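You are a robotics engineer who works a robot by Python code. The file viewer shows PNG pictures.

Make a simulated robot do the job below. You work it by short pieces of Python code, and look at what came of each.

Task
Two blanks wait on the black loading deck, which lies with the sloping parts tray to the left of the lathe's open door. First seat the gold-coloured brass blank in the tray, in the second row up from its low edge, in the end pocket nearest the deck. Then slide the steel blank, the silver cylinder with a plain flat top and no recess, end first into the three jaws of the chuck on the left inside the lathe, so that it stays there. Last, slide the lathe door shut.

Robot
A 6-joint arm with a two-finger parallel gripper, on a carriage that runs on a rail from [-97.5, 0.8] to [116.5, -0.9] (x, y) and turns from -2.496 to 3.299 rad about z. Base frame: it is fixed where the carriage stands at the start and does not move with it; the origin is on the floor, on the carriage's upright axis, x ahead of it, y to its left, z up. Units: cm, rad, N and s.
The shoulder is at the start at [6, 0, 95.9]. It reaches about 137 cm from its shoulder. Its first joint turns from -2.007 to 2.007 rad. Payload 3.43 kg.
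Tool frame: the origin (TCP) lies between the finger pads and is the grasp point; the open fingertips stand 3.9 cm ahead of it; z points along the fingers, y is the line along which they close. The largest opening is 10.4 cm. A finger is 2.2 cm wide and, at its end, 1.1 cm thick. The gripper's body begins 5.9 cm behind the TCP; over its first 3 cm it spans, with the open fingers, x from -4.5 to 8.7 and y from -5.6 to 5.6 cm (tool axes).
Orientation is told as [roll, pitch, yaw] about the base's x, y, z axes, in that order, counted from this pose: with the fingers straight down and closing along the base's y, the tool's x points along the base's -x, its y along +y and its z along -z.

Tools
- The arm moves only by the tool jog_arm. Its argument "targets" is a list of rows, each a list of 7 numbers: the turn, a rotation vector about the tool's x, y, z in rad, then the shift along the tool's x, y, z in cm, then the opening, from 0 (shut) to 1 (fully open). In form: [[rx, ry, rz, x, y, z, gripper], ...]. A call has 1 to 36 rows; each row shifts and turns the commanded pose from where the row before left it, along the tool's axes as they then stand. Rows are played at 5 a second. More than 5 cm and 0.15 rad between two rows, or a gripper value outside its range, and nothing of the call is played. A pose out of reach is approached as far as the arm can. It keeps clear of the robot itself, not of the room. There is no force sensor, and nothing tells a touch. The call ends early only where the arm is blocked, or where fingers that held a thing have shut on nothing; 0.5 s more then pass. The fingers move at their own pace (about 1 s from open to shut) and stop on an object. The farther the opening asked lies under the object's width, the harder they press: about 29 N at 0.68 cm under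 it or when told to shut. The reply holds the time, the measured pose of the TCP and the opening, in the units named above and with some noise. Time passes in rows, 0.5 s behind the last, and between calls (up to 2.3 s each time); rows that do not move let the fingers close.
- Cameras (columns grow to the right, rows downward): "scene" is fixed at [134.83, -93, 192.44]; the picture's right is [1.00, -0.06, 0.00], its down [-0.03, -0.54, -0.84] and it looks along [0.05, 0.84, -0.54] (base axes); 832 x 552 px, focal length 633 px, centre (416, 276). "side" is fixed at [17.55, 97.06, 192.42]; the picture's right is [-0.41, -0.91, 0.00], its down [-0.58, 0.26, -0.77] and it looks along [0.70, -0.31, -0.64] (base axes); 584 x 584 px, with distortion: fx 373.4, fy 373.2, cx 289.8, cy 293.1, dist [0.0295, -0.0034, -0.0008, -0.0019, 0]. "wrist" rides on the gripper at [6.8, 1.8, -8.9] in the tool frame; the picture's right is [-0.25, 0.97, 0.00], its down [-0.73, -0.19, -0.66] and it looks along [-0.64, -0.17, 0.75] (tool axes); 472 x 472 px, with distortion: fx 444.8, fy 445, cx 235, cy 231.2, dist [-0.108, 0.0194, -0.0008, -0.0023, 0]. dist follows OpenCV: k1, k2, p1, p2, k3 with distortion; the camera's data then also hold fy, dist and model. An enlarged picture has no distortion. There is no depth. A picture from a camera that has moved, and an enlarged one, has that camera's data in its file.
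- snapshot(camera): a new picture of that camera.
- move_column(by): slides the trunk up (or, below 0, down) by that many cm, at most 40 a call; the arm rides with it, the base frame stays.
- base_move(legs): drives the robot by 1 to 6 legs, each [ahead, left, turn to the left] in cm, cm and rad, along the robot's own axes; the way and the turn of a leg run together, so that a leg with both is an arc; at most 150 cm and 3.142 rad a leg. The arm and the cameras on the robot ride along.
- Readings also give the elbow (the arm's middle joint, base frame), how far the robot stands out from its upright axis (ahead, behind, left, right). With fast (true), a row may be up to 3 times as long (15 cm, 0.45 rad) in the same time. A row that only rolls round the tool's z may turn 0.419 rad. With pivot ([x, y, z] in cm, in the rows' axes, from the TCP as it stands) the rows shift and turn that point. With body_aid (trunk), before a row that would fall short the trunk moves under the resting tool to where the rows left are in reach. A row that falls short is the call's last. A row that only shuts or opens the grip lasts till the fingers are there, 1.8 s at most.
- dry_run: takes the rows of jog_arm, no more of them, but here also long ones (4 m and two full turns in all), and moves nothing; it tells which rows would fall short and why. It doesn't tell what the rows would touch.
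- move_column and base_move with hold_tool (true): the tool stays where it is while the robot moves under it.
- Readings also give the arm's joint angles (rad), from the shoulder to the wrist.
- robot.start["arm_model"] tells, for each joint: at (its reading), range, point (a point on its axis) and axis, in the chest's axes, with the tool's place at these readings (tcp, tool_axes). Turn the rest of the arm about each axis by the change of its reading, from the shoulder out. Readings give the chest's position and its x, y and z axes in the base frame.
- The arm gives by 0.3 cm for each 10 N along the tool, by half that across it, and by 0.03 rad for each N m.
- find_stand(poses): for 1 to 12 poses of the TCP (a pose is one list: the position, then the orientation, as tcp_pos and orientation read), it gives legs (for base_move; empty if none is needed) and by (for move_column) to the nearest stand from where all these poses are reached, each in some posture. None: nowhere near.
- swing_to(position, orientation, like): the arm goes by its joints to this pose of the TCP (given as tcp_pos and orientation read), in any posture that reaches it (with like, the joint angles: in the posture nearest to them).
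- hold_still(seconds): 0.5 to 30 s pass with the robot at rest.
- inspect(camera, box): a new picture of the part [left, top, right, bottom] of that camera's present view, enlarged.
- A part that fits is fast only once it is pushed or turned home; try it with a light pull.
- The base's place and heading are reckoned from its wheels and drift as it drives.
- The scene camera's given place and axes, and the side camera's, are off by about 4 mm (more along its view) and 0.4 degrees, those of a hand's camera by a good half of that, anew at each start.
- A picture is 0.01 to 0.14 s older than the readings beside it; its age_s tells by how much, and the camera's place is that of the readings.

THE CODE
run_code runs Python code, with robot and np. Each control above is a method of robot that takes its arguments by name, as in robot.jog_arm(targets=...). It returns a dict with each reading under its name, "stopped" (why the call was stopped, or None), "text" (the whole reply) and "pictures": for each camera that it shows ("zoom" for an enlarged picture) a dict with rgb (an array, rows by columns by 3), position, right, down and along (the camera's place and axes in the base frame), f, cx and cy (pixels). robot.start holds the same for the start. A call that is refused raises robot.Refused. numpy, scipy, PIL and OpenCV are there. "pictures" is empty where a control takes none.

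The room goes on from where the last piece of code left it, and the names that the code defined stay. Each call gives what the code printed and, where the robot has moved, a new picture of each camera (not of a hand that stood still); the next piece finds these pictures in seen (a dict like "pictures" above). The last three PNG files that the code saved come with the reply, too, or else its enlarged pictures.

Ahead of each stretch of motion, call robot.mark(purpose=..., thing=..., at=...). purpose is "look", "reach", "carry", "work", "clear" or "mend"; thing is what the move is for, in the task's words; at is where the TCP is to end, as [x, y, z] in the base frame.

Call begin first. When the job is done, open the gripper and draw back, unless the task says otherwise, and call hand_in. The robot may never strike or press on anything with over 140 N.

Request:
begin()

```text
The code runs in /workdir/runs/start0.
time: 0.0
tcp_pos: [96.17, -22.27, 110.96]
orientation: [0.0, 0.0, 0.0]
grip_width: 10.39
joint angles: [0.243, 0.709, 0.0, 1.243, 0.0, 1.189, -0.243]
elbow: [52.82, -11.7, 145.36]
trunk travel left (down, up): [-57.4, 41.6]
robot x, y, heading: [-0.3, 0.03, -0.005]
stands out: [139.6, 120.6, 38.6, 28.9]
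chest position: [0.04, 0.04, 96.0]
chest axes: [[1.0, 0.0, 0.0], [0.0, 1.0, 0.0], [0.0, 0.0, 1.0]]
at 0 s; pictures: scene, wrist, side
```

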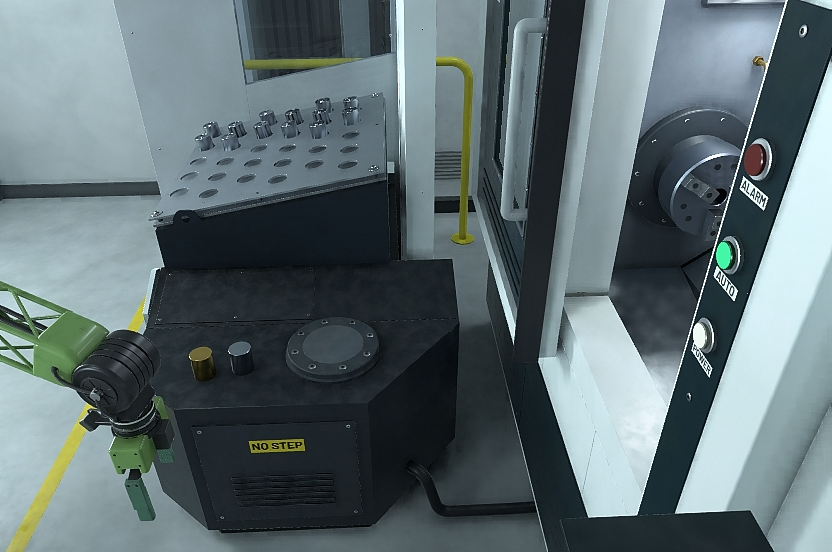

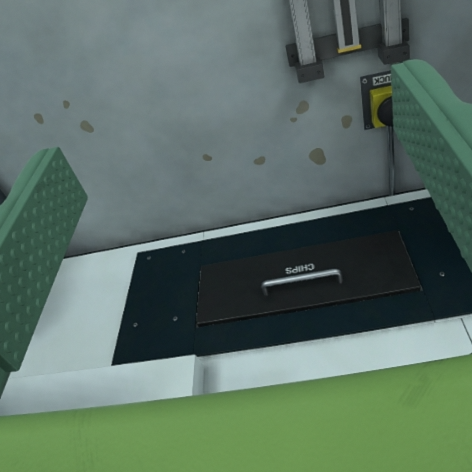

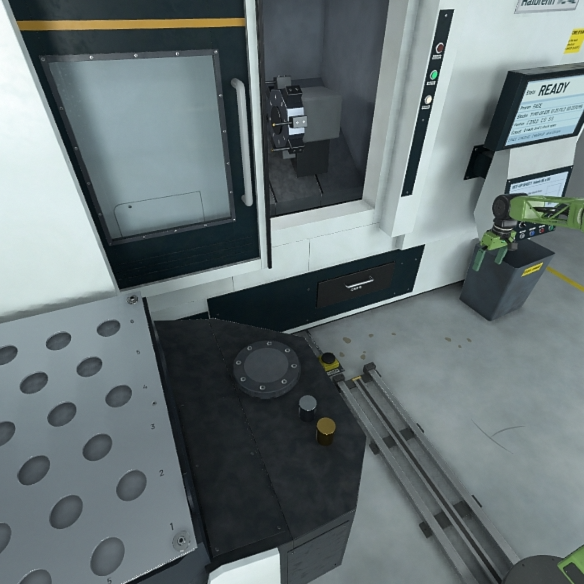

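```python
import pprint
s=robot.start
for k,v in s.items():
    if k=='pictures':
        for c,p in v.items():
            print(c,{a:(b if a!='rgb' else b.shape) for a,b in p.items()})
    else: print(k, v)
```

```text
stopped None
text time: 0.0
tcp_pos: [96.17, -22.27, 110.96]
orientation: [0.0, 0.0, 0.0]
grip_width: 10.39
joint angles: [0.243, 0.709, 0.0, 1.243, 0.0, 1.189, -0.243]
elbow: [52.82, -11.7, 145.36]
trunk travel left (down, up): [-57.4, 41.6]
robot x, y, heading: [-0.3, 0.03, -0.005]
stands out: [139.6, 120.6, 38.6, 28.9]
chest position: [0.04, 0.04, 96.0]
chest axes: [[1.0, 0.0, 0.0], [0.0, 1.0, 0.0], [0.0, 0.0, 1.0]]
time 0.0
tcp_pos [96.17, -22.27, 110.96]
orientation [0.0, 0.0, 0.0]
grip_width 10.39
joint angles [0.243, 0.709, 0.0, 1.243, 0.0, 1.189, -0.243]
elbow [52.82, -11.7, 145.36]
trunk travel left (down, up) [-57.4, 41.6]
robot x, y, heading [-0.3, 0.03, -0.005]
stands out [139.6, 120.6, 38.6, 28.9]
chest position [0.04, 0.04, 96.0]
chest axes [[1.0, 0.0, 0.0], [0.0, 1.0, 0.0], [0.0, 0.0, 1.0]]
scene {'position': array([134.83, -93.  , 192.44]), 'right': array([ 0.9984, -0.0559,  0.    ]), 'down': array([-0.0302, -0.5401, -0.841 ]), 'along': array([ 0.047 ,  0.8397, -0.541 ]), 'f': 633.3, 'cx': 416.0, 'cy': 276.0, 'age_s': 0.038, 'rgb': (552, 832, 3)}
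wrist {'position': array([ 89.4 , -20.51, 120.09]), 'right': array([2.529e-01, 9.675e-01, 2.000e-04]), 'down': array([ 0.7294, -0.1908,  0.657 ]), 'along': array([ 0.6356, -0.166 , -0.7539]), 'f': 444.8, 'cx': 235.0, 'cy': 231.2, 'fy': 445.0, 'dist': array([-0.108 ,  0.0194, -0.0008, -0.0023,  0.    ]), 'model': 'radial', 'age_s': 0.026, 'rgb': (472, 472, 3)}
side {'position': array([ 17.55,  97.06, 192.42]), 'right': array([-0.4069, -0.9135,  0.    ]), 'down': array([-0.5815,  0.259 , -0.7712]), 'along': array([ 0.7045, -0.3138, -0.6365]), 'f': 373.4, 'cx': 289.8, 'cy': 293.1, 'fy': 373.2, 'dist': array([ 0.0295, -0.0034, -0.0008, -0.0019,  0.    ]), 'model': 'radial', 'age_s': 0.05, 'rgb': (584, 584, 3)}
arm_model {'at': [0.24278, 0.70913, 0.0, 1.24355, -0.00017, 1.18892, -0.24278], 'range': [[-1.95477, 1.95477], [-0.31416, 2.70526], [0.0, 0.0], [0.03491, 2.56563], [-2.86234, 2.86234], [-2.00713, 2.00713], [-3.00197, 3.00197]], 'point': [[6.0, 0.0, -10.0], [6.0, 0.0, 0.0], [19.08, -3.24, 15.71], [53.03, -11.65, 49.35], [67.97, -15.35, 48.17], [96.14, -22.33, 36.51], [96.14, -22.33, 29.51]], 'axis': [[0.0, 0.0, -1.0], [0.2405, 0.9707, 0.0], [0.0, 0.0, 0.0], [0.2405, 0.9707, 0.0], [0.9008, -0.2232, -0.3726], [0.2404, 0.9707, -0.0001], [0.0, -0.0001, -1.0]], 'slides': [False, False, False, False, False, False, False], 'tcp': [96.14, -22.34, 15.06], 'tool_axes': [[-1.0, 0.0, 0.0], [0.0, 1.0, -0.0001], [0.0, -0.0001, -1.0]]}
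at 0 s; pictures: none, as the robot has not moved
```

```python
import cv2
from PIL import Image
Z={}
def insp(cam,box,name=None):
    r=robot.inspect(camera=cam,box=box)
    p=r['pictures']['zoom']
    if name: Z[name]=p
    print(name,{a:(b if a!='rgb' else b.shape) for a,b in p.items()})
    return p
insp('scene',[170,320,280,400],'sc_bl')
insp('side',[280,380,360,460],'sd_bl')
insp('scene',[140,80,400,240],'sc_tray')
```

```text
sc_bl {'position': array([134.83, -93.  , 192.44]), 'right': array([ 0.9984, -0.0559,  0.    ]), 'down': array([-0.0302, -0.5401, -0.841 ]), 'along': array([ 0.047 ,  0.8397, -0.541 ]), 'f': 4369.6, 'cx': 1733.9, 'cy': -303.6, 'age_s': 0.038, 'rgb': (552, 832, 3)}
sd_bl {'position': array([ 17.55,  97.06, 192.42]), 'right': array([-0.4069, -0.9135,  0.    ]), 'down': array([-0.5815,  0.259 , -0.7712]), 'along': array([ 0.7045, -0.3138, -0.6365]), 'f': 2731.1, 'cx': 71.0, 'cy': -633.4, 'age_s': 0.05, 'rgb': (584, 584, 3)}
sc_tray {'position': array([134.83, -93.  , 192.44]), 'right': array([ 0.9984, -0.0559,  0.    ]), 'down': array([-0.0302, -0.5401, -0.841 ]), 'along': array([ 0.047 ,  0.8397, -0.541 ]), 'f': 2026.5, 'cx': 883.2, 'cy': 647.2, 'age_s': 0.038, 'rgb': (552, 832, 3)}
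at 0 s; pictures: 002_zoom.png, 003_zoom.png, 004_zoom.png
```

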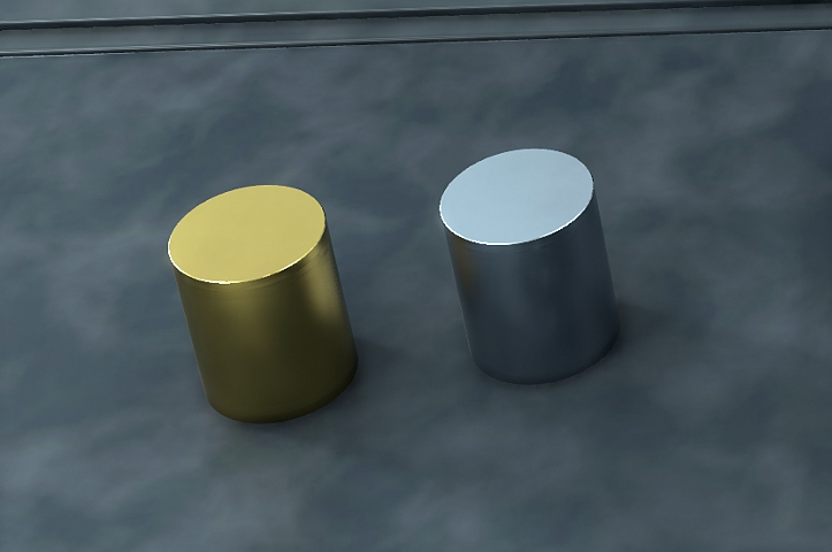

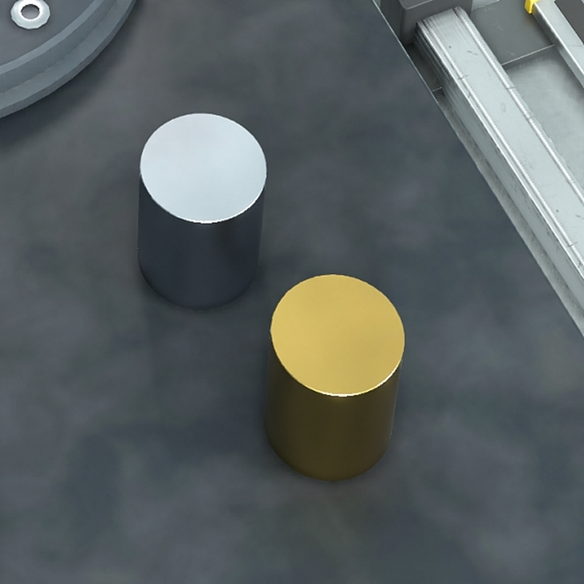

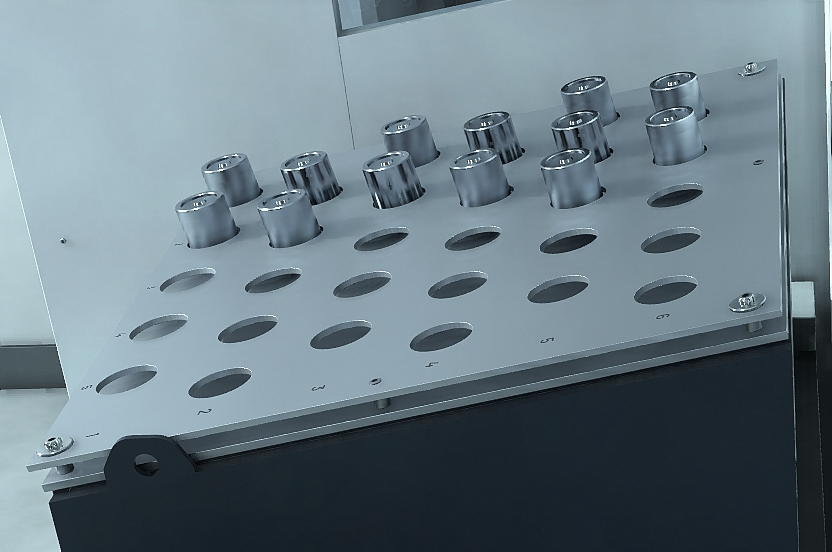

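```python
insp('side',[0,290,290,580],'sd_tray')
insp('scene',[610,90,790,270],'sc_chuck')
insp('side',[200,0,460,260],'sd_door')
```

```text
sd_tray {'position': array([ 17.55,  97.06, 192.42]), 'right': array([-0.4069, -0.9135,  0.    ]), 'down': array([-0.5815,  0.259 , -0.7712]), 'along': array([ 0.7045, -0.3138, -0.6365]), 'f': 761.9, 'cx': 581.1, 'cy': 6.3, 'age_s': 0.05, 'rgb': (584, 584, 3)}
sc_chuck {'position': array([134.83, -93.  , 192.44]), 'right': array([ 0.9984, -0.0559,  0.    ]), 'down': array([-0.0302, -0.5401, -0.841 ]), 'along': array([ 0.047 ,  0.8397, -0.541 ]), 'f': 1942.0, 'cx': -443.7, 'cy': 570.4, 'age_s': 0.038, 'rgb': (552, 832, 3)}
sd_door {'position': array([ 17.55,  97.06, 192.42]), 'right': array([-0.4069, -0.9135,  0.    ]), 'down': array([-0.5815,  0.259 , -0.7712]), 'along': array([ 0.7045, -0.3138, -0.6365]), 'f': 841.7, 'cx': 201.7, 'cy': 653.7, 'age_s': 0.05, 'rgb': (584, 584, 3)}
at 0 s; pictures: 005_zoom.png, 006_zoom.png, 007_zoom.png
```

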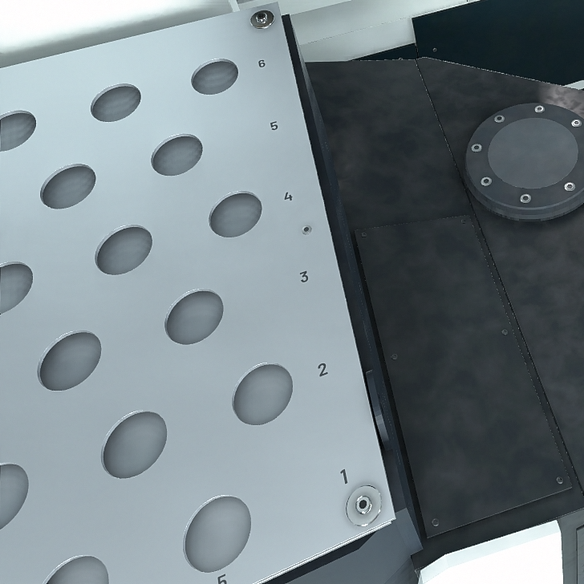

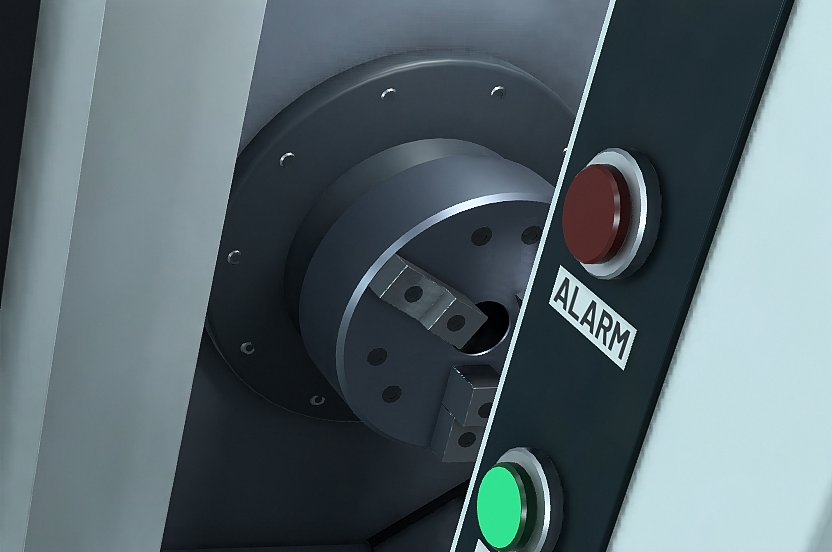

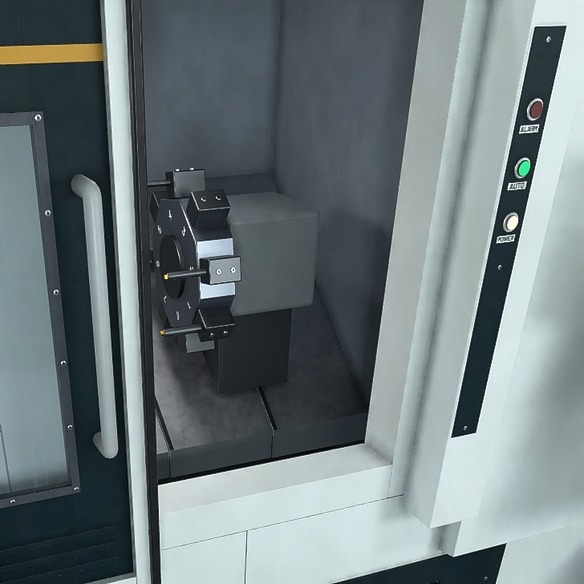

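```python
from scipy.optimize import least_squares
from scipy.spatial.transform import Rotation as Rot
np.set_printoptions(precision=3,suppress=True)
def camR(p):
    M=np.array([p['right'],p['down'],p['along']],float)
    U,_,Vt=np.linalg.svd(M); return U@Vt
def ray(p,uv):
    K=np.array([[p['f'],0,p['cx']],[0,p.get('fy',p['f']),p['cy']],[0,0,1.]])
    d=p.get('dist',None)
    if d is None: x=np.array([(uv[0]-p['cx'])/p['f'],(uv[1]-p['cy'])/p.get('fy',p['f'])])
    else: x=cv2.undistortPoints(np.array([[uv]],float),K,np.array(d,float)).ravel()
    v=camR(p).T@np.array([x[0],x[1],1.]); return np.array(p['position'],float),v/np.linalg.norm(v)
def proj(p,X):
    X=np.atleast_2d(np.array(X,float)); Xc=(X-p['position'])@camR(p).T
    x=Xc[:,0]/Xc[:,2]; y=Xc[:,1]/Xc[:,2]
    d=p.get('dist',None)
    if d is not None:
        r2=x*x+y*y; k=1+d[0]*r2+d[1]*r2**2+d[4]*r2**3
        x,y=x*k+2*d[2]*x*y+d[3]*(r2+2*x*x), y*k+d[2]*(r2+2*y*y)+2*d[3]*x*y
    return np.c_[p['cx']+p['f']*x,p['cy']+p.get('fy',p['f'])*y]
def tri(*obs):
    A=np.zeros((3,3));b=np.zeros(3);rs=[]
    for p,uv in obs:
        o,v=ray(p,uv);M=np.eye(3)-np.outer(v,v);A+=M;b+=M@o;rs.append((o,M))
    X=np.linalg.solve(A,b)
    return X,[round(float(np.linalg.norm(M@(X-o))),2) for o,M in rs]
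def onplane(p,uv,P0,n):
    o,v=ray(p,uv); n=np.array(n,float); return o+v*((np.array(P0)-o)@n)/(v@n)
def onz(p,uv,z): return onplane(p,uv,[0,0,z],[0,0,1])
print('brass top',tri((Z['sc_bl'],(247.5,233.5)),(Z['sd_bl'],(337.5,335))))
print('steel top',tri((Z['sc_bl'],(517,196.5)),(Z['sd_bl'],(203.5,168))))
pairs={'r1':((126,380),(217.5,534)),'r2':((220,382),(263,394)),'r3':((341,334.5),(194,317)),'r4':((442,336),(235,214)),'r5':((558,288.5),(177,154.5)),'r6':((666,289),(215,76.5)),
'r2b':((247,329),(134,444)),'r3b':((362,284),(69,361)),'r4b':((458,285),(123.5,249.5)),'r5b':((568,240.5),(68,186)),'r6b':((670,240),(116,102.5)),'screwlo':((54,445),(364,505)),'screwhi':((747,300),(262,18)),'mid':((375,381),(306,229))}
PP={}
for k,(a,b) in pairs.items():
    X,e=tri((Z['sc_tray'],a),(Z['sd_tray'],b));PP[k]=X;print(k,X,e)
insp('scene',[160,165,250,225],'sc_pk')
insp('side',[90,445,170,525],'sd_pk')
```

```text
brass top (array([78.89 , 55.765, 71.262]), [0.3, 0.3])
steel top (array([90.034, 57.575, 71.289]), [0.31, 0.31])
r1 [ 60.016 122.879  92.655] [0.21, 0.21]
r2 [ 72.492 116.054  95.226] [0.29, 0.29]
r3 [ 85.05  122.733  97.639] [0.29, 0.29]
r4 [ 97.566 115.941 100.138] [0.31, 0.31]
r5 [110.024 122.448 102.708] [0.31, 0.31]
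r6 [122.495 115.624 105.142] [0.37, 0.37]
r2b [ 72.57  130.57   95.255] [0.19, 0.19]
r3b [ 85.136 137.269  97.714] [0.28, 0.28]
r4b [ 97.635 130.406 100.159] [0.26, 0.26]
r5b [110.097 136.957 102.747] [0.27, 0.27]
r6b [122.514 130.111 105.187] [0.3, 0.3]
screwlo [ 56.271 107.328  92.413] [0.2, 0.2]
screwhi [131.478 106.72  107.476] [0.3, 0.3]
mid [ 91.529 107.083  99.131] [0.2, 0.2]
sc_pk {'position': array([134.83, -93.  , 192.44]), 'right': array([ 0.998, -0.056,  0.   ]), 'down': array([-0.03 , -0.54 , -0.841]), 'along': array([ 0.047,  0.84 , -0.541]), 'f': 5826.1, 'cx': 2357.2, 'cy': 1021.2, 'age_s': 0.038, 'rgb': (552, 832, 3)}
sd_pk {'position': array([ 17.55,  97.06, 192.42]), 'right': array([-0.407, -0.913,  0.   ]), 'down': array([-0.582,  0.259, -0.771]), 'along': array([ 0.705, -0.314, -0.636]), 'f': 2761.6, 'cx': 1455.4, 'cy': -1109.9, 'age_s': 0.05, 'rgb': (584, 584, 3)}
at 0 s; pictures: 008_zoom.png, 009_zoom.png
```

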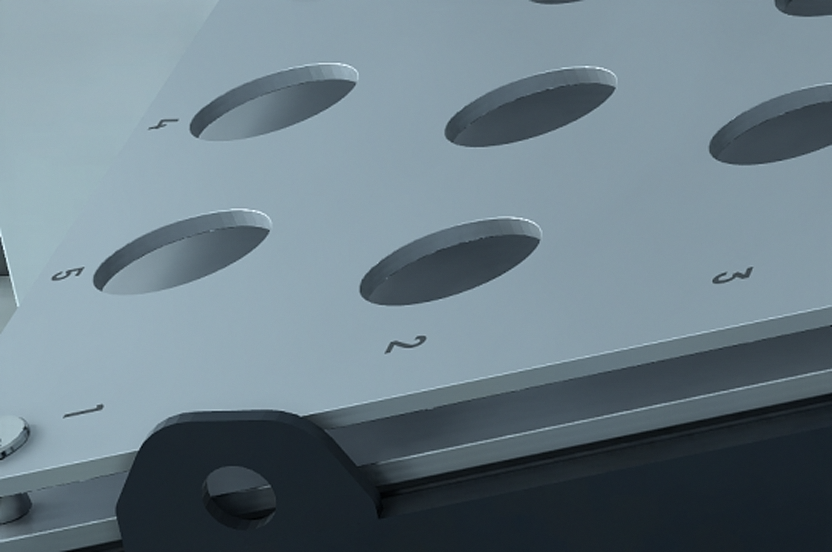

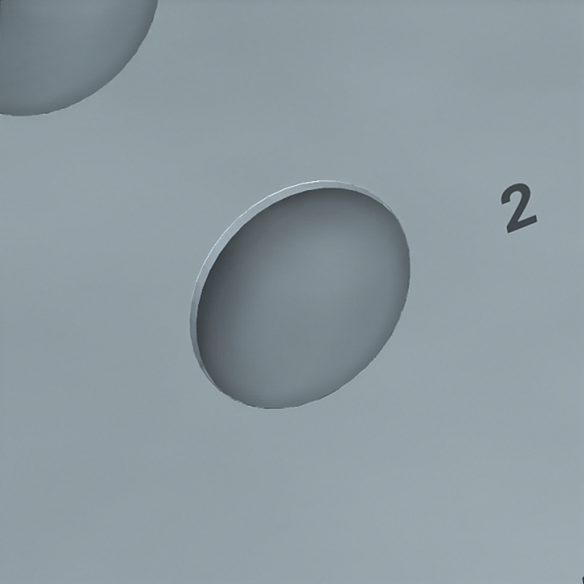

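```python
P=np.array([PP[k] for k in PP if k.startswith('r')])
c=P.mean(0);_,_,Vt=np.linalg.svd(P-c);nt=Vt[2]*np.sign(Vt[2,2]);print('tray n',nt,np.degrees(np.arccos(nt[2])),(P-c)@nt)
print('row dir',(PP['r6']-PP['r2'])/4,np.linalg.norm(PP['r6']-PP['r2'])/4, PP['r2b']-PP['r2'])
def circfit(P3,n):
    n=np.array(n,float);a=np.cross(n,[0.3,0.5,0.1]);a/=np.linalg.norm(a);b=np.cross(n,a)
    c0=P3.mean(0);x=(P3-c0)@a;y=(P3-c0)@b
    s=np.linalg.lstsq(np.c_[2*x,2*y,np.ones(len(x))],x*x+y*y,rcond=None)[0]
    r=np.sqrt(s[2]+s[0]**2+s[1]**2)
    return c0+s[0]*a+s[1]*b,r,np.std(np.hypot(x-s[0],y-s[1]))
for nm,pts in [('sd_pk',[(190,320),(325,180),(410,270),(272,408),(230,228),(370,361)]),('sc_pk',[(359,288),(542,234),(510,216),(393,305),(450,226),(450,296)])]:
    print(nm,circfit(np.array([onplane(Z[nm],q,PP['r2'],nt) for q in pts]),nt))
for nm,pts in [('sd_bl',[(271,330),(405,340),(333,274),(341,396)]),('sc_bl',[(168,248),(326,218),(268,184),(225,283)]),('sd_bl',[(140,166),(267,170),(203,113),(205,222)]),('sc_bl',[(440,209),(594,185),(535,149),(498,244)])]:
    print(nm,circfit(np.array([onz(Z[nm],q,71.27) for q in pts]),[0,0,1]))
# height
for nm,uv,top in [('sd_bl',(330,479),(337.5,335)),('sc_bl',(262,421),(247.5,233.5)),('sd_bl',(200,307),(203.5,168)),('sc_bl',(527,383),(517,196.5))]:
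    T=onz(Z[nm],top,71.27)
    for z in [62,62.5,63,63.5,64,64.5]:
        print(nm,z,np.linalg.norm((onz(Z[nm],uv,z)-T)[:2]).round(2),end=' | ')
    print()
```

```text
tray n [-0.196 -0.002  0.981] 11.294401300199732 [-0.029  0.062 -0.044 -0.031  0.036 -0.005  0.046 -0.017 -0.054  0.031
  0.006]
row dir [12.501 -0.107  2.479] 12.744815445937567 [ 0.078 14.516  0.03 ]
sd_pk (array([ 72.363, 115.923,  95.2  ]), np.float64(3.553185710898538), np.float64(0.02275455768142058))
sc_pk (array([ 72.682, 116.296,  95.264]), np.float64(3.600160355191525), np.float64(0.013736641790614238))
sd_bl (array([78.652, 55.596, 71.27 ]), np.float64(3.2633992122929585), np.float64(0.006017061369312231))
sc_bl (array([79.086, 56.044, 71.27 ]), np.float64(3.2888617147474637), np.float64(0.017975929104341207))
sd_bl (array([89.818, 57.412, 71.27 ]), np.float64(3.2567881044912026), np.float64(0.006654019606799624))
sc_bl (array([90.241, 57.919, 71.27 ]), np.float64(3.2542904394438765), np.float64(0.009578054624565813))
sd_bl 62 2.39 | sd_bl 62.5 2.66 | sd_bl 63 2.93 | sd_bl 63.5 3.2 | sd_bl 64 3.47 | sd_bl 64.5 3.74 | 
sc_bl 62 1.73 | sc_bl 62.5 2.2 | sc_bl 63 2.73 | sc_bl 63.5 3.28 | sc_bl 64 3.85 | sc_bl 64.5 4.43 | 
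sd_bl 62 2.25 | sd_bl 62.5 2.55 | sd_bl 63 2.86 | sd_bl 63.5 3.17 | sd_bl 64 3.47 | sd_bl 64.5 3.78 | 
sc_bl 62 1.74 | sc_bl 62.5 2.24 | sc_bl 63 2.77 | sc_bl 63.5 3.33 | sc_bl 64 3.9 | sc_bl 64.5 4.48 |
at 0 s; pictures: none, as the robot has not moved
```

```python
insp('scene',[440,0,680,240],'sc_door')
insp('scene',[480,250,832,552],'sc_sill')
insp('scene',[660,150,750,250],'sc_ch2')
```

```text
sc_door {'position': array([134.83, -93.  , 192.44]), 'right': array([ 0.998, -0.056,  0.   ]), 'down': array([-0.03 , -0.54 , -0.841]), 'along': array([ 0.047,  0.84 , -0.541]), 'f': 1456.5, 'cx': 84.8, 'cy': 634.8, 'age_s': 0.038, 'rgb': (552, 832, 3)}
sc_sill {'position': array([134.83, -93.  , 192.44]), 'right': array([ 0.998, -0.056,  0.   ]), 'down': array([-0.03 , -0.54 , -0.841]), 'along': array([ 0.047,  0.84 , -0.541]), 'f': 1157.5, 'cx': 71.6, 'cy': 47.5, 'age_s': 0.038, 'rgb': (552, 832, 3)}
sc_ch2 {'position': array([134.83, -93.  , 192.44]), 'right': array([ 0.998, -0.056,  0.   ]), 'down': array([-0.03 , -0.54 , -0.841]), 'along': array([ 0.047,  0.84 , -0.541]), 'f': 3495.7, 'cx': -1179.3, 'cy': 695.5, 'age_s': 0.038, 'rgb': (552, 832, 3)}
at 0 s; pictures: 010_zoom.png, 011_zoom.png, 012_zoom.png
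```

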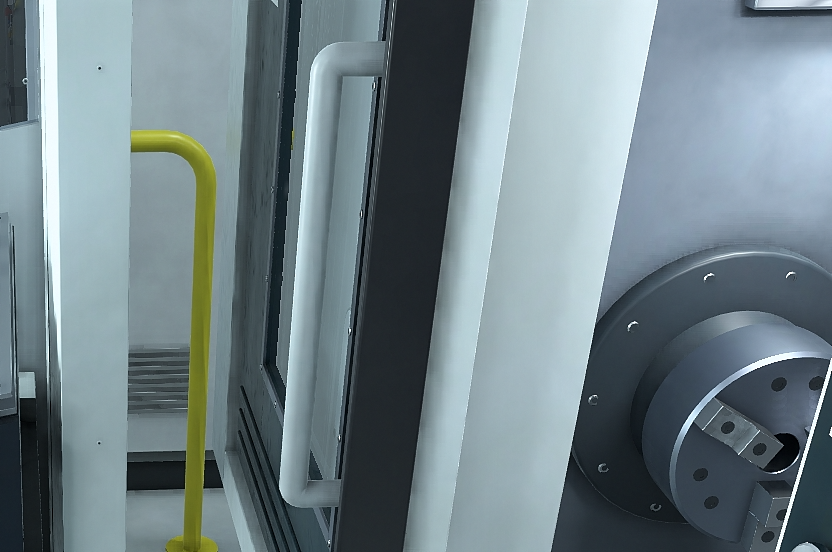

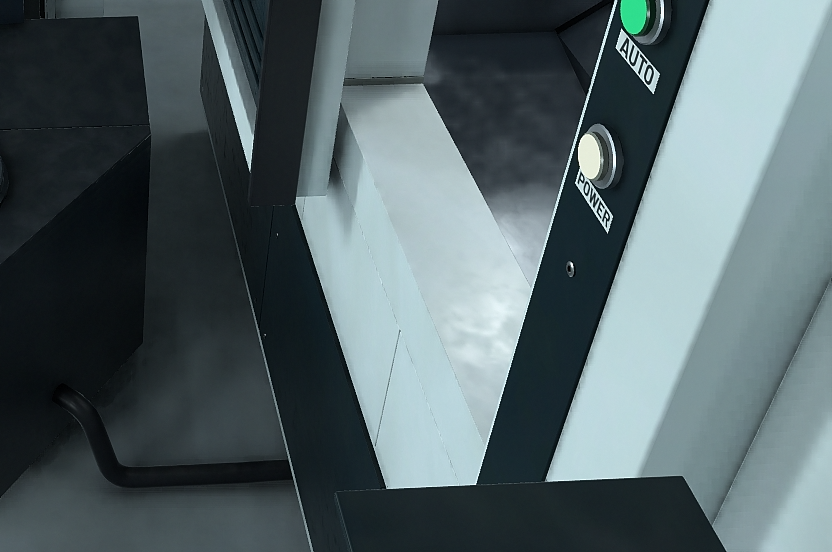

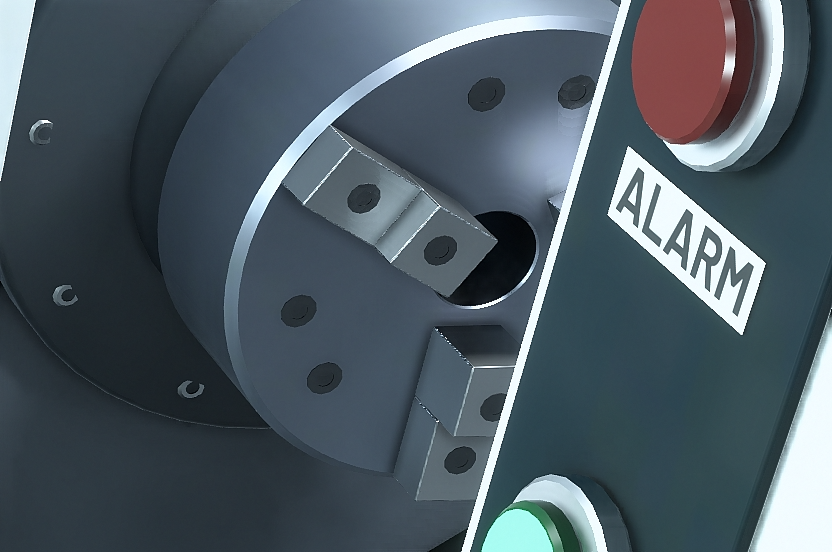

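```python
S0=robot.start['pictures']
sc,sd=S0['scene'],S0['side']
print('alarm',tri((Z['sc_chuck'],(588,214)),(Z['sd_door'],(535,109))))
print('auto',tri((Z['sc_chuck'],(499,505)),(Z['sd_door'],(523,168))))
print('power',tri((Z['sc_sill'],(590,157)),(Z['sd_door'],(511,222.5))))
print('screw',tri((Z['sc_sill'],(570,269)),(Z['sd_door'],(499.5,267))))
print('handle top bend',tri((Z['sc_door'],(328,60)),(Z['sd_door'],(88,187))))
print('handle bot bend',tri((Z['sc_door'],(296,492)),(Z['sd_door'],(110,450))))
print('door bottom outer corner',tri((Z['sc_sill'],(249,206)),(sd,(269,268))))
insp('side',[230,170,330,280],'sd_doorbot')
insp('side',[340,150,450,260],'sd_jamb')
insp('side',[255,60,365,190],'sd_turret')
```

```text
alarm (array([168.178, -40.936, 170.1  ]), [0.2, 0.2])
auto (array([168.128, -40.967, 160.069]), [0.25, 0.25])
power (array([168.24 , -40.977, 149.95 ]), [0.2, 0.2])
screw (array([169.068, -41.099, 141.005]), [0.27, 0.27])
handle top bend (array([166.03 ,  51.198, 163.647]), [0.1, 0.1])
handle bot bend (array([166.359,  50.887, 117.522]), [0.34, 0.34])
door bottom outer corner (array([169.655,  41.315,  76.188]), [0.14, 0.14])
sd_doorbot {'position': array([ 17.55,  97.06, 192.42]), 'right': array([-0.407, -0.913,  0.   ]), 'down': array([-0.582,  0.259, -0.771]), 'along': array([ 0.705, -0.314, -0.636]), 'f': 1990.3, 'cx': 343.7, 'cy': 653.7, 'age_s': 0.05, 'rgb': (584, 584, 3)}
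sd_jamb {'position': array([ 17.55,  97.06, 192.42]), 'right': array([-0.407, -0.913,  0.   ]), 'down': array([-0.582,  0.259, -0.771]), 'along': array([ 0.705, -0.314, -0.636]), 'f': 1988.8, 'cx': -266.7, 'cy': 758.9, 'age_s': 0.05, 'rgb': (584, 584, 3)}
sd_turret {'position': array([ 17.55,  97.06, 192.42]), 'right': array([-0.407, -0.913,  0.   ]), 'down': array([-0.582,  0.259, -0.771]), 'along': array([ 0.705, -0.314, -0.636]), 'f': 1709.5, 'cx': 199.4, 'cy': 1054.6, 'age_s': 0.05, 'rgb': (584, 584, 3)}
at 0 s; pictures: 013_zoom.png, 014_zoom.png, 015_zoom.png
```

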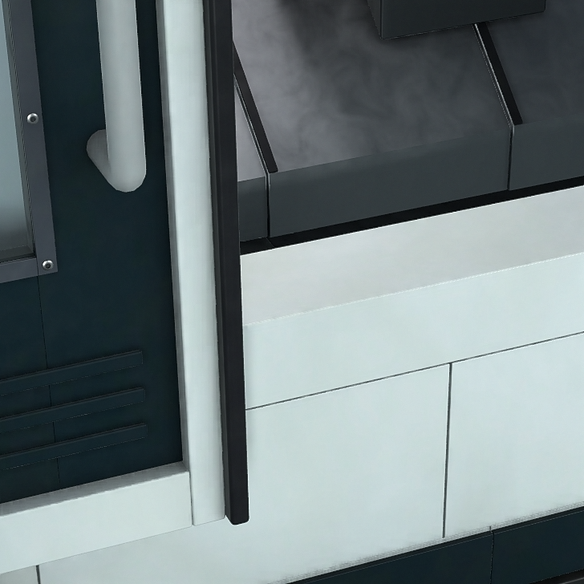

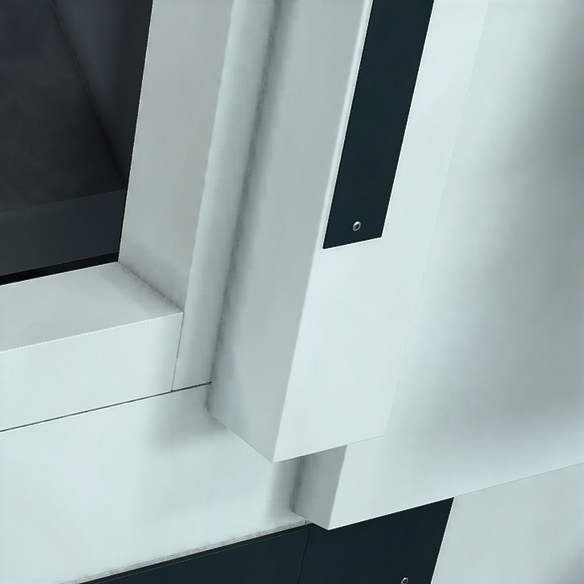

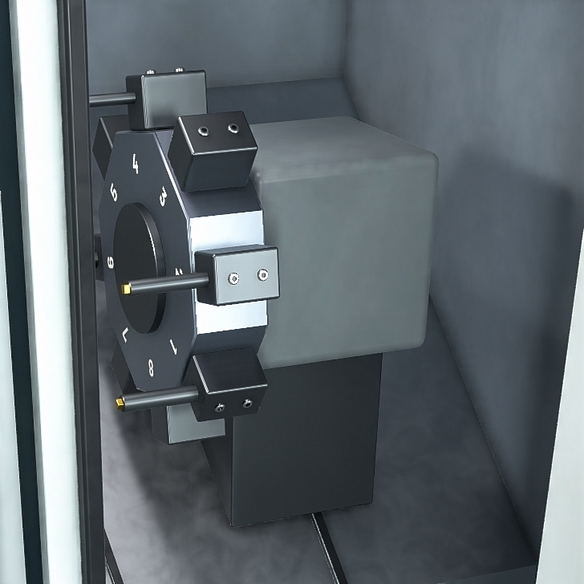

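```python
a,e=tri((Z['sc_sill'],(400,330)),(Z['sd_doorbot'],(451,363)));print('seam',a,e)
print(tri((Z['sc_sill'],(377,445)),(Z['sd_doorbot'],(443,538))))
yaw=-0.008
ex=np.array([np.cos(yaw),np.sin(yaw),0]);ey=np.array([-np.sin(yaw),np.cos(yaw),0])
s1=onplane(Z['sd_jamb'],(183,312),a,ex);print('sill right front',s1)
s2=onz(Z['sd_jamb'],(118,262),s1[2]);print('sill right back',s2)
print('sill left front',onz(Z['sc_sill'],(342,87),s1[2]),'back',onz(Z['sc_sill'],(424,83),s1[2]))
print('post root',onplane(Z['sd_jamb'],(210,412),a,ex),'post front',onplane(Z['sd_jamb'],(273,462),[169.1,-41,141],ex))
print('door edge',onz(Z['sc_sill'],(296,205),76.2),onz(Z['sc_sill'],(327,194),76.2))
# chuck face as function of y
rim=[(238,300),(252,237),(300,162),(380,85),(470,42),(550,29),(250,375),(300,435),(390,468)]
hole=[(537,247),(497,211),(478,306),(520,287),(527,221)]
for y in [50,55,60,65,70,75]:
    P0=[230,y,0]
    c,r,e=circfit(np.array([onplane(Z['sc_ch2'],q,P0,ey) for q in rim]),ey)
    c2,r2,e2=circfit(np.array([onplane(Z['sc_ch2'],q,P0,ey) for q in hole]),ey)
    print(y,c,round(r,2),round(e,3),c2,round(r2,2),round(e2,3))
for x in [220,230,240,250,260]:
    print(x,'tool tip',onplane(Z['sd_turret'],(125,289),[x,0,0],ex),'turret centre',onplane(Z['sd_turret'],(138,268),[x+20,0,0],ex))
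```

```text
seam [183.108  10.916  79.899] [0.45, 0.45]
(array([183.352,  11.127,  56.56 ]), [0.68, 0.68])
sill right front [182.769 -31.563  89.432]
sill right back [196.463 -31.765  89.432]
sill left front [185.317  53.141  89.432] back [198.45   53.51   89.432]
post root [182.719 -37.69   75.369] post front [169.135 -36.596  76.339]
door edge [176.766  40.968  76.2  ] [182.136  43.275  76.2  ]
50 [220.2    50.078 121.633] 11.24 0.078 [220.316  50.077 121.564] 2.45 0.045
55 [223.169  55.055 119.17 ] 11.63 0.08 [223.289  55.054 119.099] 2.54 0.047
60 [226.138  60.031 116.707] 12.02 0.083 [226.263  60.03  116.634] 2.62 0.049
65 [229.108  65.007 114.245] 12.42 0.086 [229.236  65.006 114.169] 2.71 0.05
70 [232.077  69.983 111.782] 12.81 0.089 [232.209  69.982 111.704] 2.79 0.052
75 [235.046  74.96  109.319] 13.2 0.091 [235.182  74.959 109.239] 2.88 0.053
220 tool tip [220.133  16.647 132.394] turret centre [240.055   6.818 128.898]
230 tool tip [230.102  12.69  129.44 ] turret centre [250.022   2.776 126.053]
240 tool tip [240.07    8.734 126.487] turret centre [259.99   -1.267 123.207]
250 tool tip [250.038   4.777 123.533] turret centre [269.958  -5.31  120.362]
260 tool tip [260.007   0.82  120.58 ] turret centre [279.925  -9.352 117.516]
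at 0 s; pictures: none, as the robot has not moved
```

```python
insp('side',[424,424,584,584],'sd_robot')
insp('scene',[0,270,280,552],'sc_robot')
insp('side',[280,310,420,450],'sd_railend')
for q in [(366,440),(357,505),(290,543),(305,337),(205,318)]:
    print('deck',onz(sd,q,63.55))
for q in [(186,408),(368,403),(459,320),(454,259),(150,385)]:
    print('deck sc',onz(sc,q,63.55))
print(robot.find_stand(poses=[[78.9,55.8,71,0,0,1.57],[71.2,116,101,0,-0.197,1.57],[70,116,110,0,-0.197,1.57]]))
print(robot.find_stand(poses=[[71.2,116,101,0,-0.197,0],[70,116,110,0,-0.197,0]]))
help(robot)
```

```text
sd_robot {'position': array([ 17.55,  97.06, 192.42]), 'right': array([-0.407, -0.913,  0.   ]), 'down': array([-0.582,  0.259, -0.771]), 'along': array([ 0.705, -0.314, -0.636]), 'f': 1383.6, 'cx': -491.0, 'cy': -478.0, 'age_s': 0.05, 'rgb': (584, 584, 3)}
sc_robot {'position': array([134.83, -93.  , 192.44]), 'right': array([ 0.998, -0.056,  0.   ]), 'down': array([-0.03 , -0.54 , -0.841]), 'along': array([ 0.047,  0.84 , -0.541]), 'f': 1239.6, 'cx': 814.3, 'cy': 11.7, 'age_s': 0.038, 'rgb': (552, 832, 3)}
sd_railend {'position': array([ 17.55,  97.06, 192.42]), 'right': array([-0.407, -0.913,  0.   ]), 'down': array([-0.582,  0.259, -0.771]), 'along': array([ 0.705, -0.314, -0.636]), 'f': 1560.2, 'cx': 40.8, 'cy': -69.9, 'age_s': 0.05, 'rgb': (584, 584, 3)}
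deck [71.579 42.407 63.55 ]
deck [54.129 57.17  63.55 ]
deck [53.342 80.95  63.55 ]
deck [127.329  40.26   63.55 ]
deck [159.532  80.258  63.55 ]
deck sc [76.907 41.493 63.55 ]
deck sc [128.523  40.61   63.55 ]
deck sc [159.063  78.675  63.55 ]
deck sc [161.614 118.546  63.55 ]
deck sc [63.866 51.768 63.55 ]
{'stopped': None, 'text': 'legs: [[45.76, -0.36, 0.0], [0.0, 0.0, 1.047]]\nby: 30.0', 'legs': [[45.76, -0.36, 0.0], [0.0, 0.0, 1.047]], 'by': 30.0, 'pictures': {}}
{'stopped': None, 'text': 'legs: None\nby: None', 'legs': None, 'by': None, 'pictures': {}}
Help on Robot in module __main__ object:

class Robot(builtins.object)
 |  Methods defined here:
 |
 |  __getattr__(self, name)
 |
 |  __init__(self)
 |      Initialize self.  See help(type(self)) for accurate signature.
 |
 |  ----------------------------------------------------------------------
 |  Data descriptors defined here:
 |
 |  __dict__
 |      dictionary for instance variables
 |
 |  __weakref__
 |      list of weak references to the object
 |
 |  ----------------------------------------------------------------------
 |  Data and other attributes defined here:
 |
 |  Refused = <class '__main__.Refused'>
at 0 s; pictures: scene, wrist, side, 016_zoom.png, 017_zoom.png, 018_zoom.png
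```

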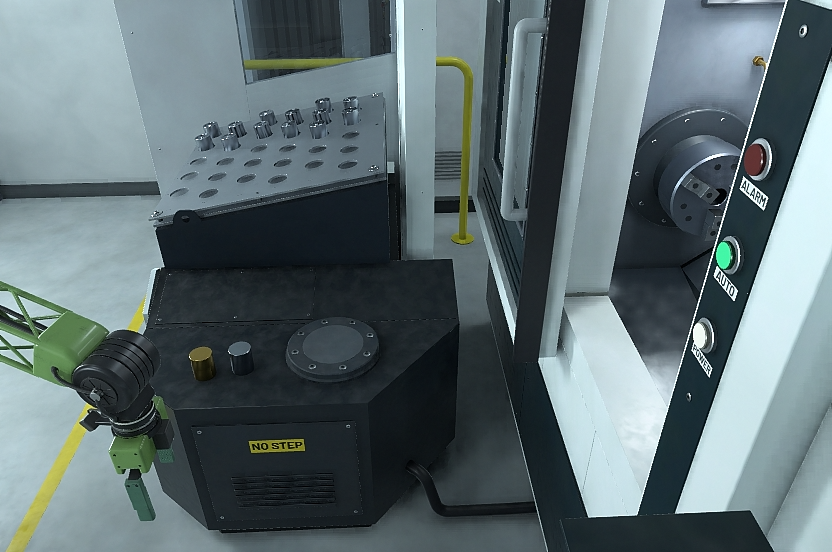

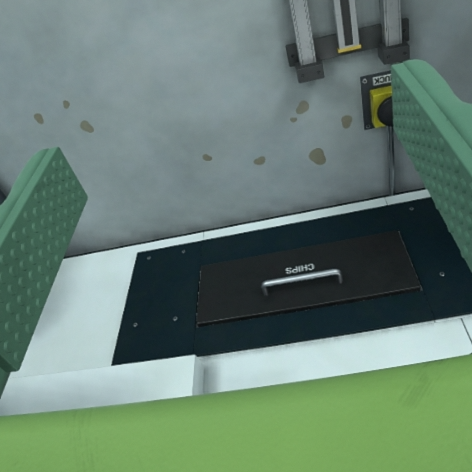

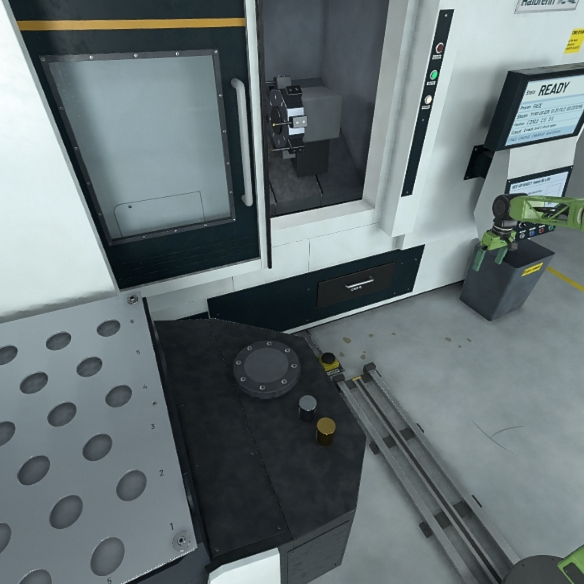

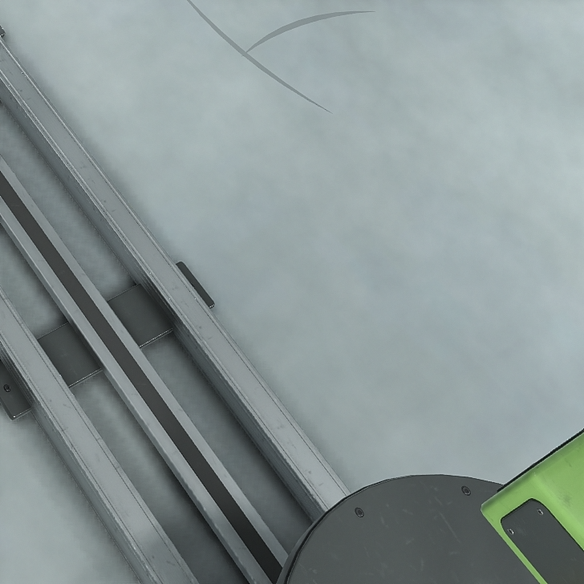

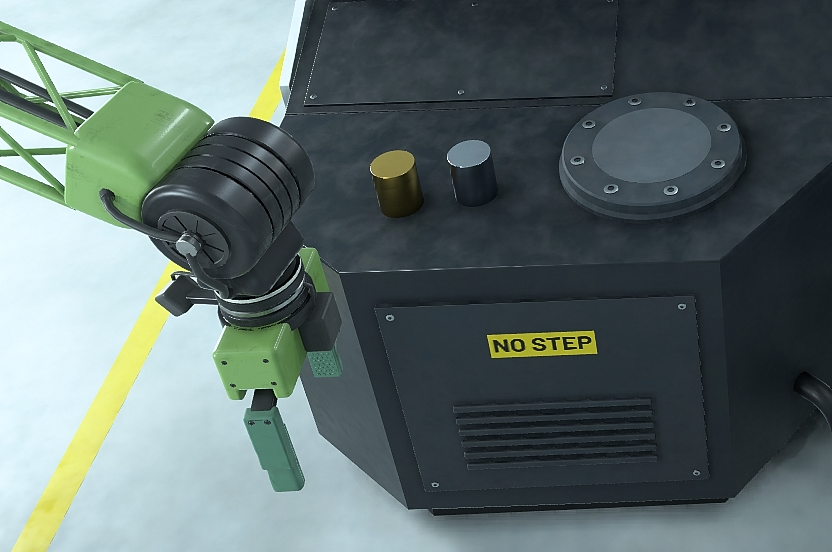

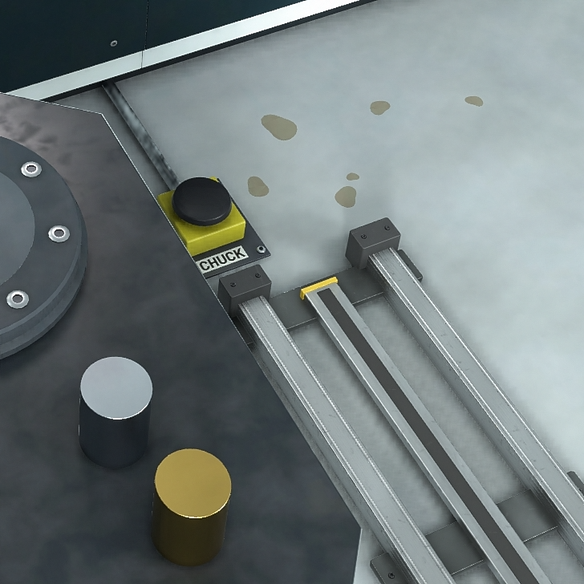

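```python
insp('scene',[680,172,740,244],'sc_ch3')
insp('scene',[600,0,832,154],'sc_intop')
insp('scene',[600,200,740,330],'sc_inbot')
```

```text
sc_ch3 {'position': array([134.83, -93.  , 192.44]), 'right': array([ 0.998, -0.056,  0.   ]), 'down': array([-0.03 , -0.54 , -0.841]), 'along': array([ 0.047,  0.84 , -0.541]), 'f': 4855.1, 'cx': -1838.0, 'cy': 797.3, 'age_s': 0.038, 'rgb': (552, 832, 3)}
sc_intop {'position': array([134.83, -93.  , 192.44]), 'right': array([ 0.998, -0.056,  0.   ]), 'down': array([-0.03 , -0.54 , -0.841]), 'along': array([ 0.047,  0.84 , -0.541]), 'f': 2269.9, 'cx': -659.1, 'cy': 989.3, 'age_s': 0.038, 'rgb': (552, 832, 3)}
sc_inbot {'position': array([134.83, -93.  , 192.44]), 'right': array([ 0.998, -0.056,  0.   ]), 'down': array([-0.03 , -0.54 , -0.841]), 'along': array([ 0.047,  0.84 , -0.541]), 'f': 2689.0, 'cx': -662.5, 'cy': 322.7, 'age_s': 0.038, 'rgb': (552, 832, 3)}
at 0 s; pictures: 022_zoom.png, 023_zoom.png, 024_zoom.png
```

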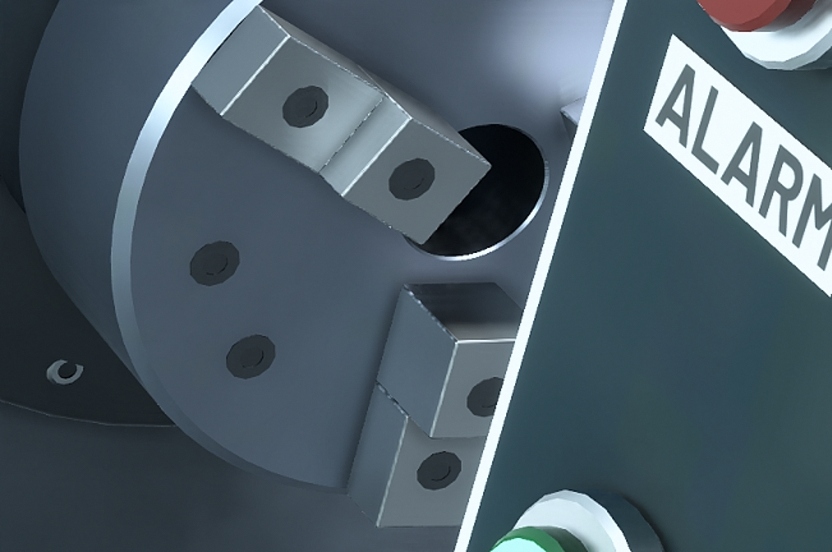

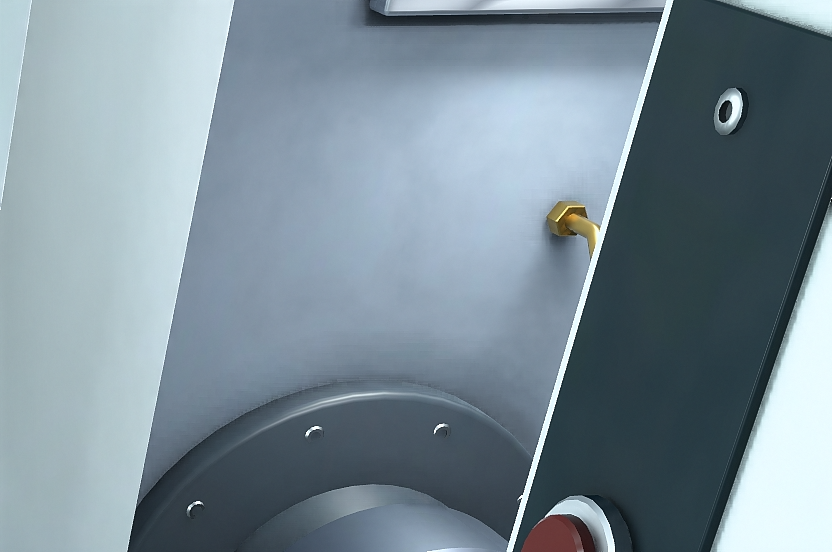

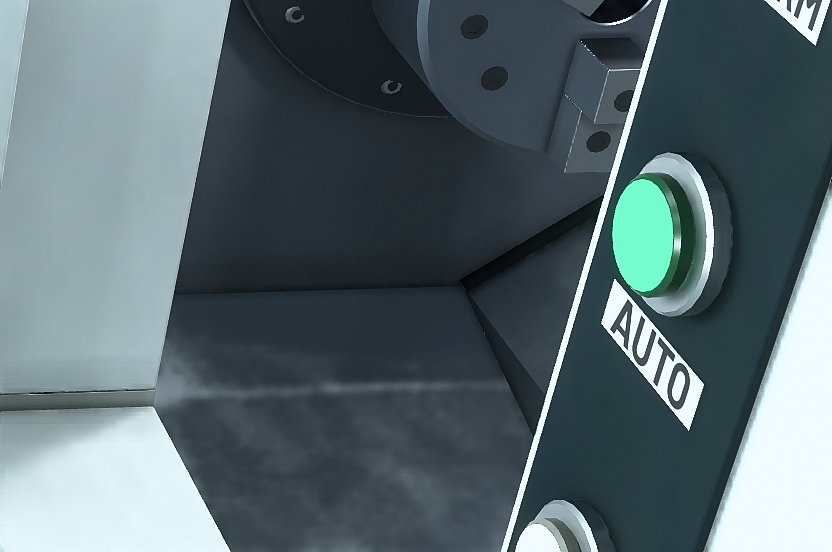

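```python
ez=np.array([0,0,1.])
def jawpt(C,phi,k,r,t,h,ex=ex,ey=ey,ez=ez):
    a=phi+k*2*np.pi/3   # k=0 bottom, 1 upper far(+x), 2 upper near(-x)
    u=np.sin(a)*ex-np.cos(a)*ez; w=np.cos(a)*ex+np.sin(a)*ez
    return C+r*u+t*w-h*ey
def res(x,y):
    C=np.array([x[0],y,x[1]]);phi,ri,hw,h,r2,r3,h2,rb1,rb2,rh=x[2:]
    L=[((0,ri,-hw,0),(404,285)),((0,ri,hw,0),(496,282)),((0,ri,-hw,h),(456,342)),((0,r2,-hw,h),(431,437)),((0,r2,-hw,h2),(409,416)),((0,r3,-hw,h2),(378,527)),((0,r3,-hw,0),(347,492)),((0,r2,-hw,0),(377,381)),
    ((2,ri,-hw,h),(491,165)),((2,ri,hw,h),(423,245)),((2,r2,-hw,h),(411,116)),((2,r2,hw,h),(342,195)),((2,r3,-hw,h2),(290,35)),((2,r3,hw,h2),(221,115)),((2,r2,hw,h2),(320,173)),((2,r2,-hw,h2),(388,94)),
    ((2,rb1,0,h),(411.5,179)),((2,rb2,0,h2),(305.5,106.5)),((0,rb2,0,h2),(439,470)),((1,ri,hw,0),(561,109))]
    return np.concatenate([proj(Z['sc_ch3'],jawpt(C,phi,*a))[0]-b for a,b in L])
for y in [50,55,60,65,70]:
    r=least_squares(res,[228,115,0,3.3,1.7,4,7,12,2.5,5,9,2.6],args=(y,));print(y,r.x,np.sqrt(np.mean(r.fun**2)))
AM=robot.start['arm_model']
R0=np.diag([-1.,1,-1])
def ori2R(o): return Rot.from_euler('xyz',o).as_matrix()@R0
def R2ori(R): return Rot.from_matrix(R@R0).as_euler('xyz')
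def fk(q,base=(0,0,0),zc=96.,allp=False):
    R=Rot.from_euler('z',base[2]).as_matrix();t=np.array([base[0],base[1],zc],float);pts=[]
    for i in range(7):
        p=np.array(AM['point'][i]);a=np.array(AM['axis'][i],float)
        pts.append(R@p+t)
        if np.linalg.norm(a)<.5: continue
        Ri=Rot.from_rotvec(a/np.linalg.norm(a)*(q[i]-AM['at'][i])).as_matrix()
        t=t+R@(p-Ri@p);R=R@Ri
    P=R@np.array(AM['tcp'])+t;Rt=R@np.array(AM['tool_axes']).T
    return (P,Rt,pts) if allp else (P,Rt)
IDX=[0,1,3,4,5,6];LO=np.array([AM['range'][i][0] for i in IDX]);HI=np.array([AM['range'][i][1] for i in IDX])
def ik(P,R,q0,base,zc):
    def f(x):
        q=np.zeros(7);q[IDX]=x;p,r=fk(q,base,zc)
        return np.r_[p-P,30*Rot.from_matrix(r@R.T).as_rotvec(),0.01*(x-np.array(q0)[IDX])]
    r=least_squares(f,np.clip(np.array(q0)[IDX],LO+1e-4,HI-1e-4),bounds=(LO,HI));q=np.zeros(7);q[IDX]=r.x
    return q,round(float(np.linalg.norm(r.fun[:6])),2)
print(fk(AM['at']))
# tray depth
n_y=[0,1,0]
print(onplane(Z['sc_pk'],(600,356),PP['r2'],nt))
e0=onplane(Z['sc_pk'],(600,356),PP['r2'],nt)
for v in [356,376,425,446]: print((onplane(Z['sc_pk'],(600,v),e0,ey)-PP['r2'])@nt)
```

```text
50 [220.35  121.526   0.004   3.352   1.597   4.115   6.989  11.349   2.471
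   5.364   9.142   2.6  ] 0.6598531545203329
55 [223.341 119.046   0.004   3.469   1.653   4.258   7.234  11.746   2.558
   5.552   9.462   2.6  ] 0.6598531547165774
60 [226.331 116.567   0.004   3.586   1.708   4.402   7.478  12.142   2.644
   5.739   9.781   2.6  ] 0.6598531554050582
65 [229.321 114.087   0.004   3.704   1.764   4.546   7.723  12.539   2.731
   5.927  10.101   2.6  ] 0.6598531548361047
70 [232.311 111.608   0.004   3.821   1.82    4.69    7.967  12.936   2.817
   6.114  10.42    2.6  ] 0.659853154512853
(array([ 96.14, -22.34, 111.06]), array([[-1.,  0.,  0.],
       [ 0.,  1., -0.],
       [ 0., -0., -1.]]))
[ 81.007 104.155  96.902]
-8.373288107300016e-15
-0.7734334657028086
-2.6816744981155654
-3.5053406038625616
at 0 s; pictures: none, as the robot has not moved
```

```python
def show(p,pts=None,name='o.png',lines=None,scale=1):
    im=np.ascontiguousarray(p['rgb']).copy()
    if scale!=1: im=cv2.resize(im,None,fx=scale,fy=scale,interpolation=cv2.INTER_CUBIC)
    if pts is not None:
        for u in proj(p,pts): cv2.circle(im,(int(round((u[0]*scale-.5)*16)),int(round((u[1]*scale-.5)*16))),32,(255,0,0),-1,cv2.LINE_AA,4)
    for L in (lines or []):
        cv2.polylines(im,[np.round((proj(p,L)*scale-.5)*16).astype(np.int32)],False,(255,0,0),1,cv2.LINE_AA,4)
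    Image.fromarray(im).save(name)
def zoomat(cam,X,half,name):
    p={'scene':sc,'side':sd}[cam];u=proj(p,X)[0]
    hw=half*(832/552 if cam=='scene' else 1)
    H,W=p['rgb'].shape[:2]
    l=min(max(0,u[0]-hw),W-2*hw);t=min(max(0,u[1]-half),H-2*half)
    r=robot.inspect(camera=cam,box=[int(l),int(t),int(l+2*hw),int(t+2*half)]);Z[name]=r['pictures']['zoom'];return Z[name]
def tips(P,R,w): return np.array([P+R@np.array([sx*1.1,sy*(w/2+t),3.9]) for sx in(-1,1) for sy in(-1,1) for t in (0,1.1)])
P=np.array(s['tcp_pos']);R=ori2R(s['orientation'])
show(zoomat('scene',P,46,'g0sc'),tips(P,R,10.39),'a.png')
show(zoomat('side',P+[0,0,3],30,'g0sd'),tips(P,R,10.39),'b.png')
show(S0['wrist'],tips(P,R,10.39),'c.png',scale=2)
```

```text
at 0 s; pictures: a.png, b.png, c.png
```

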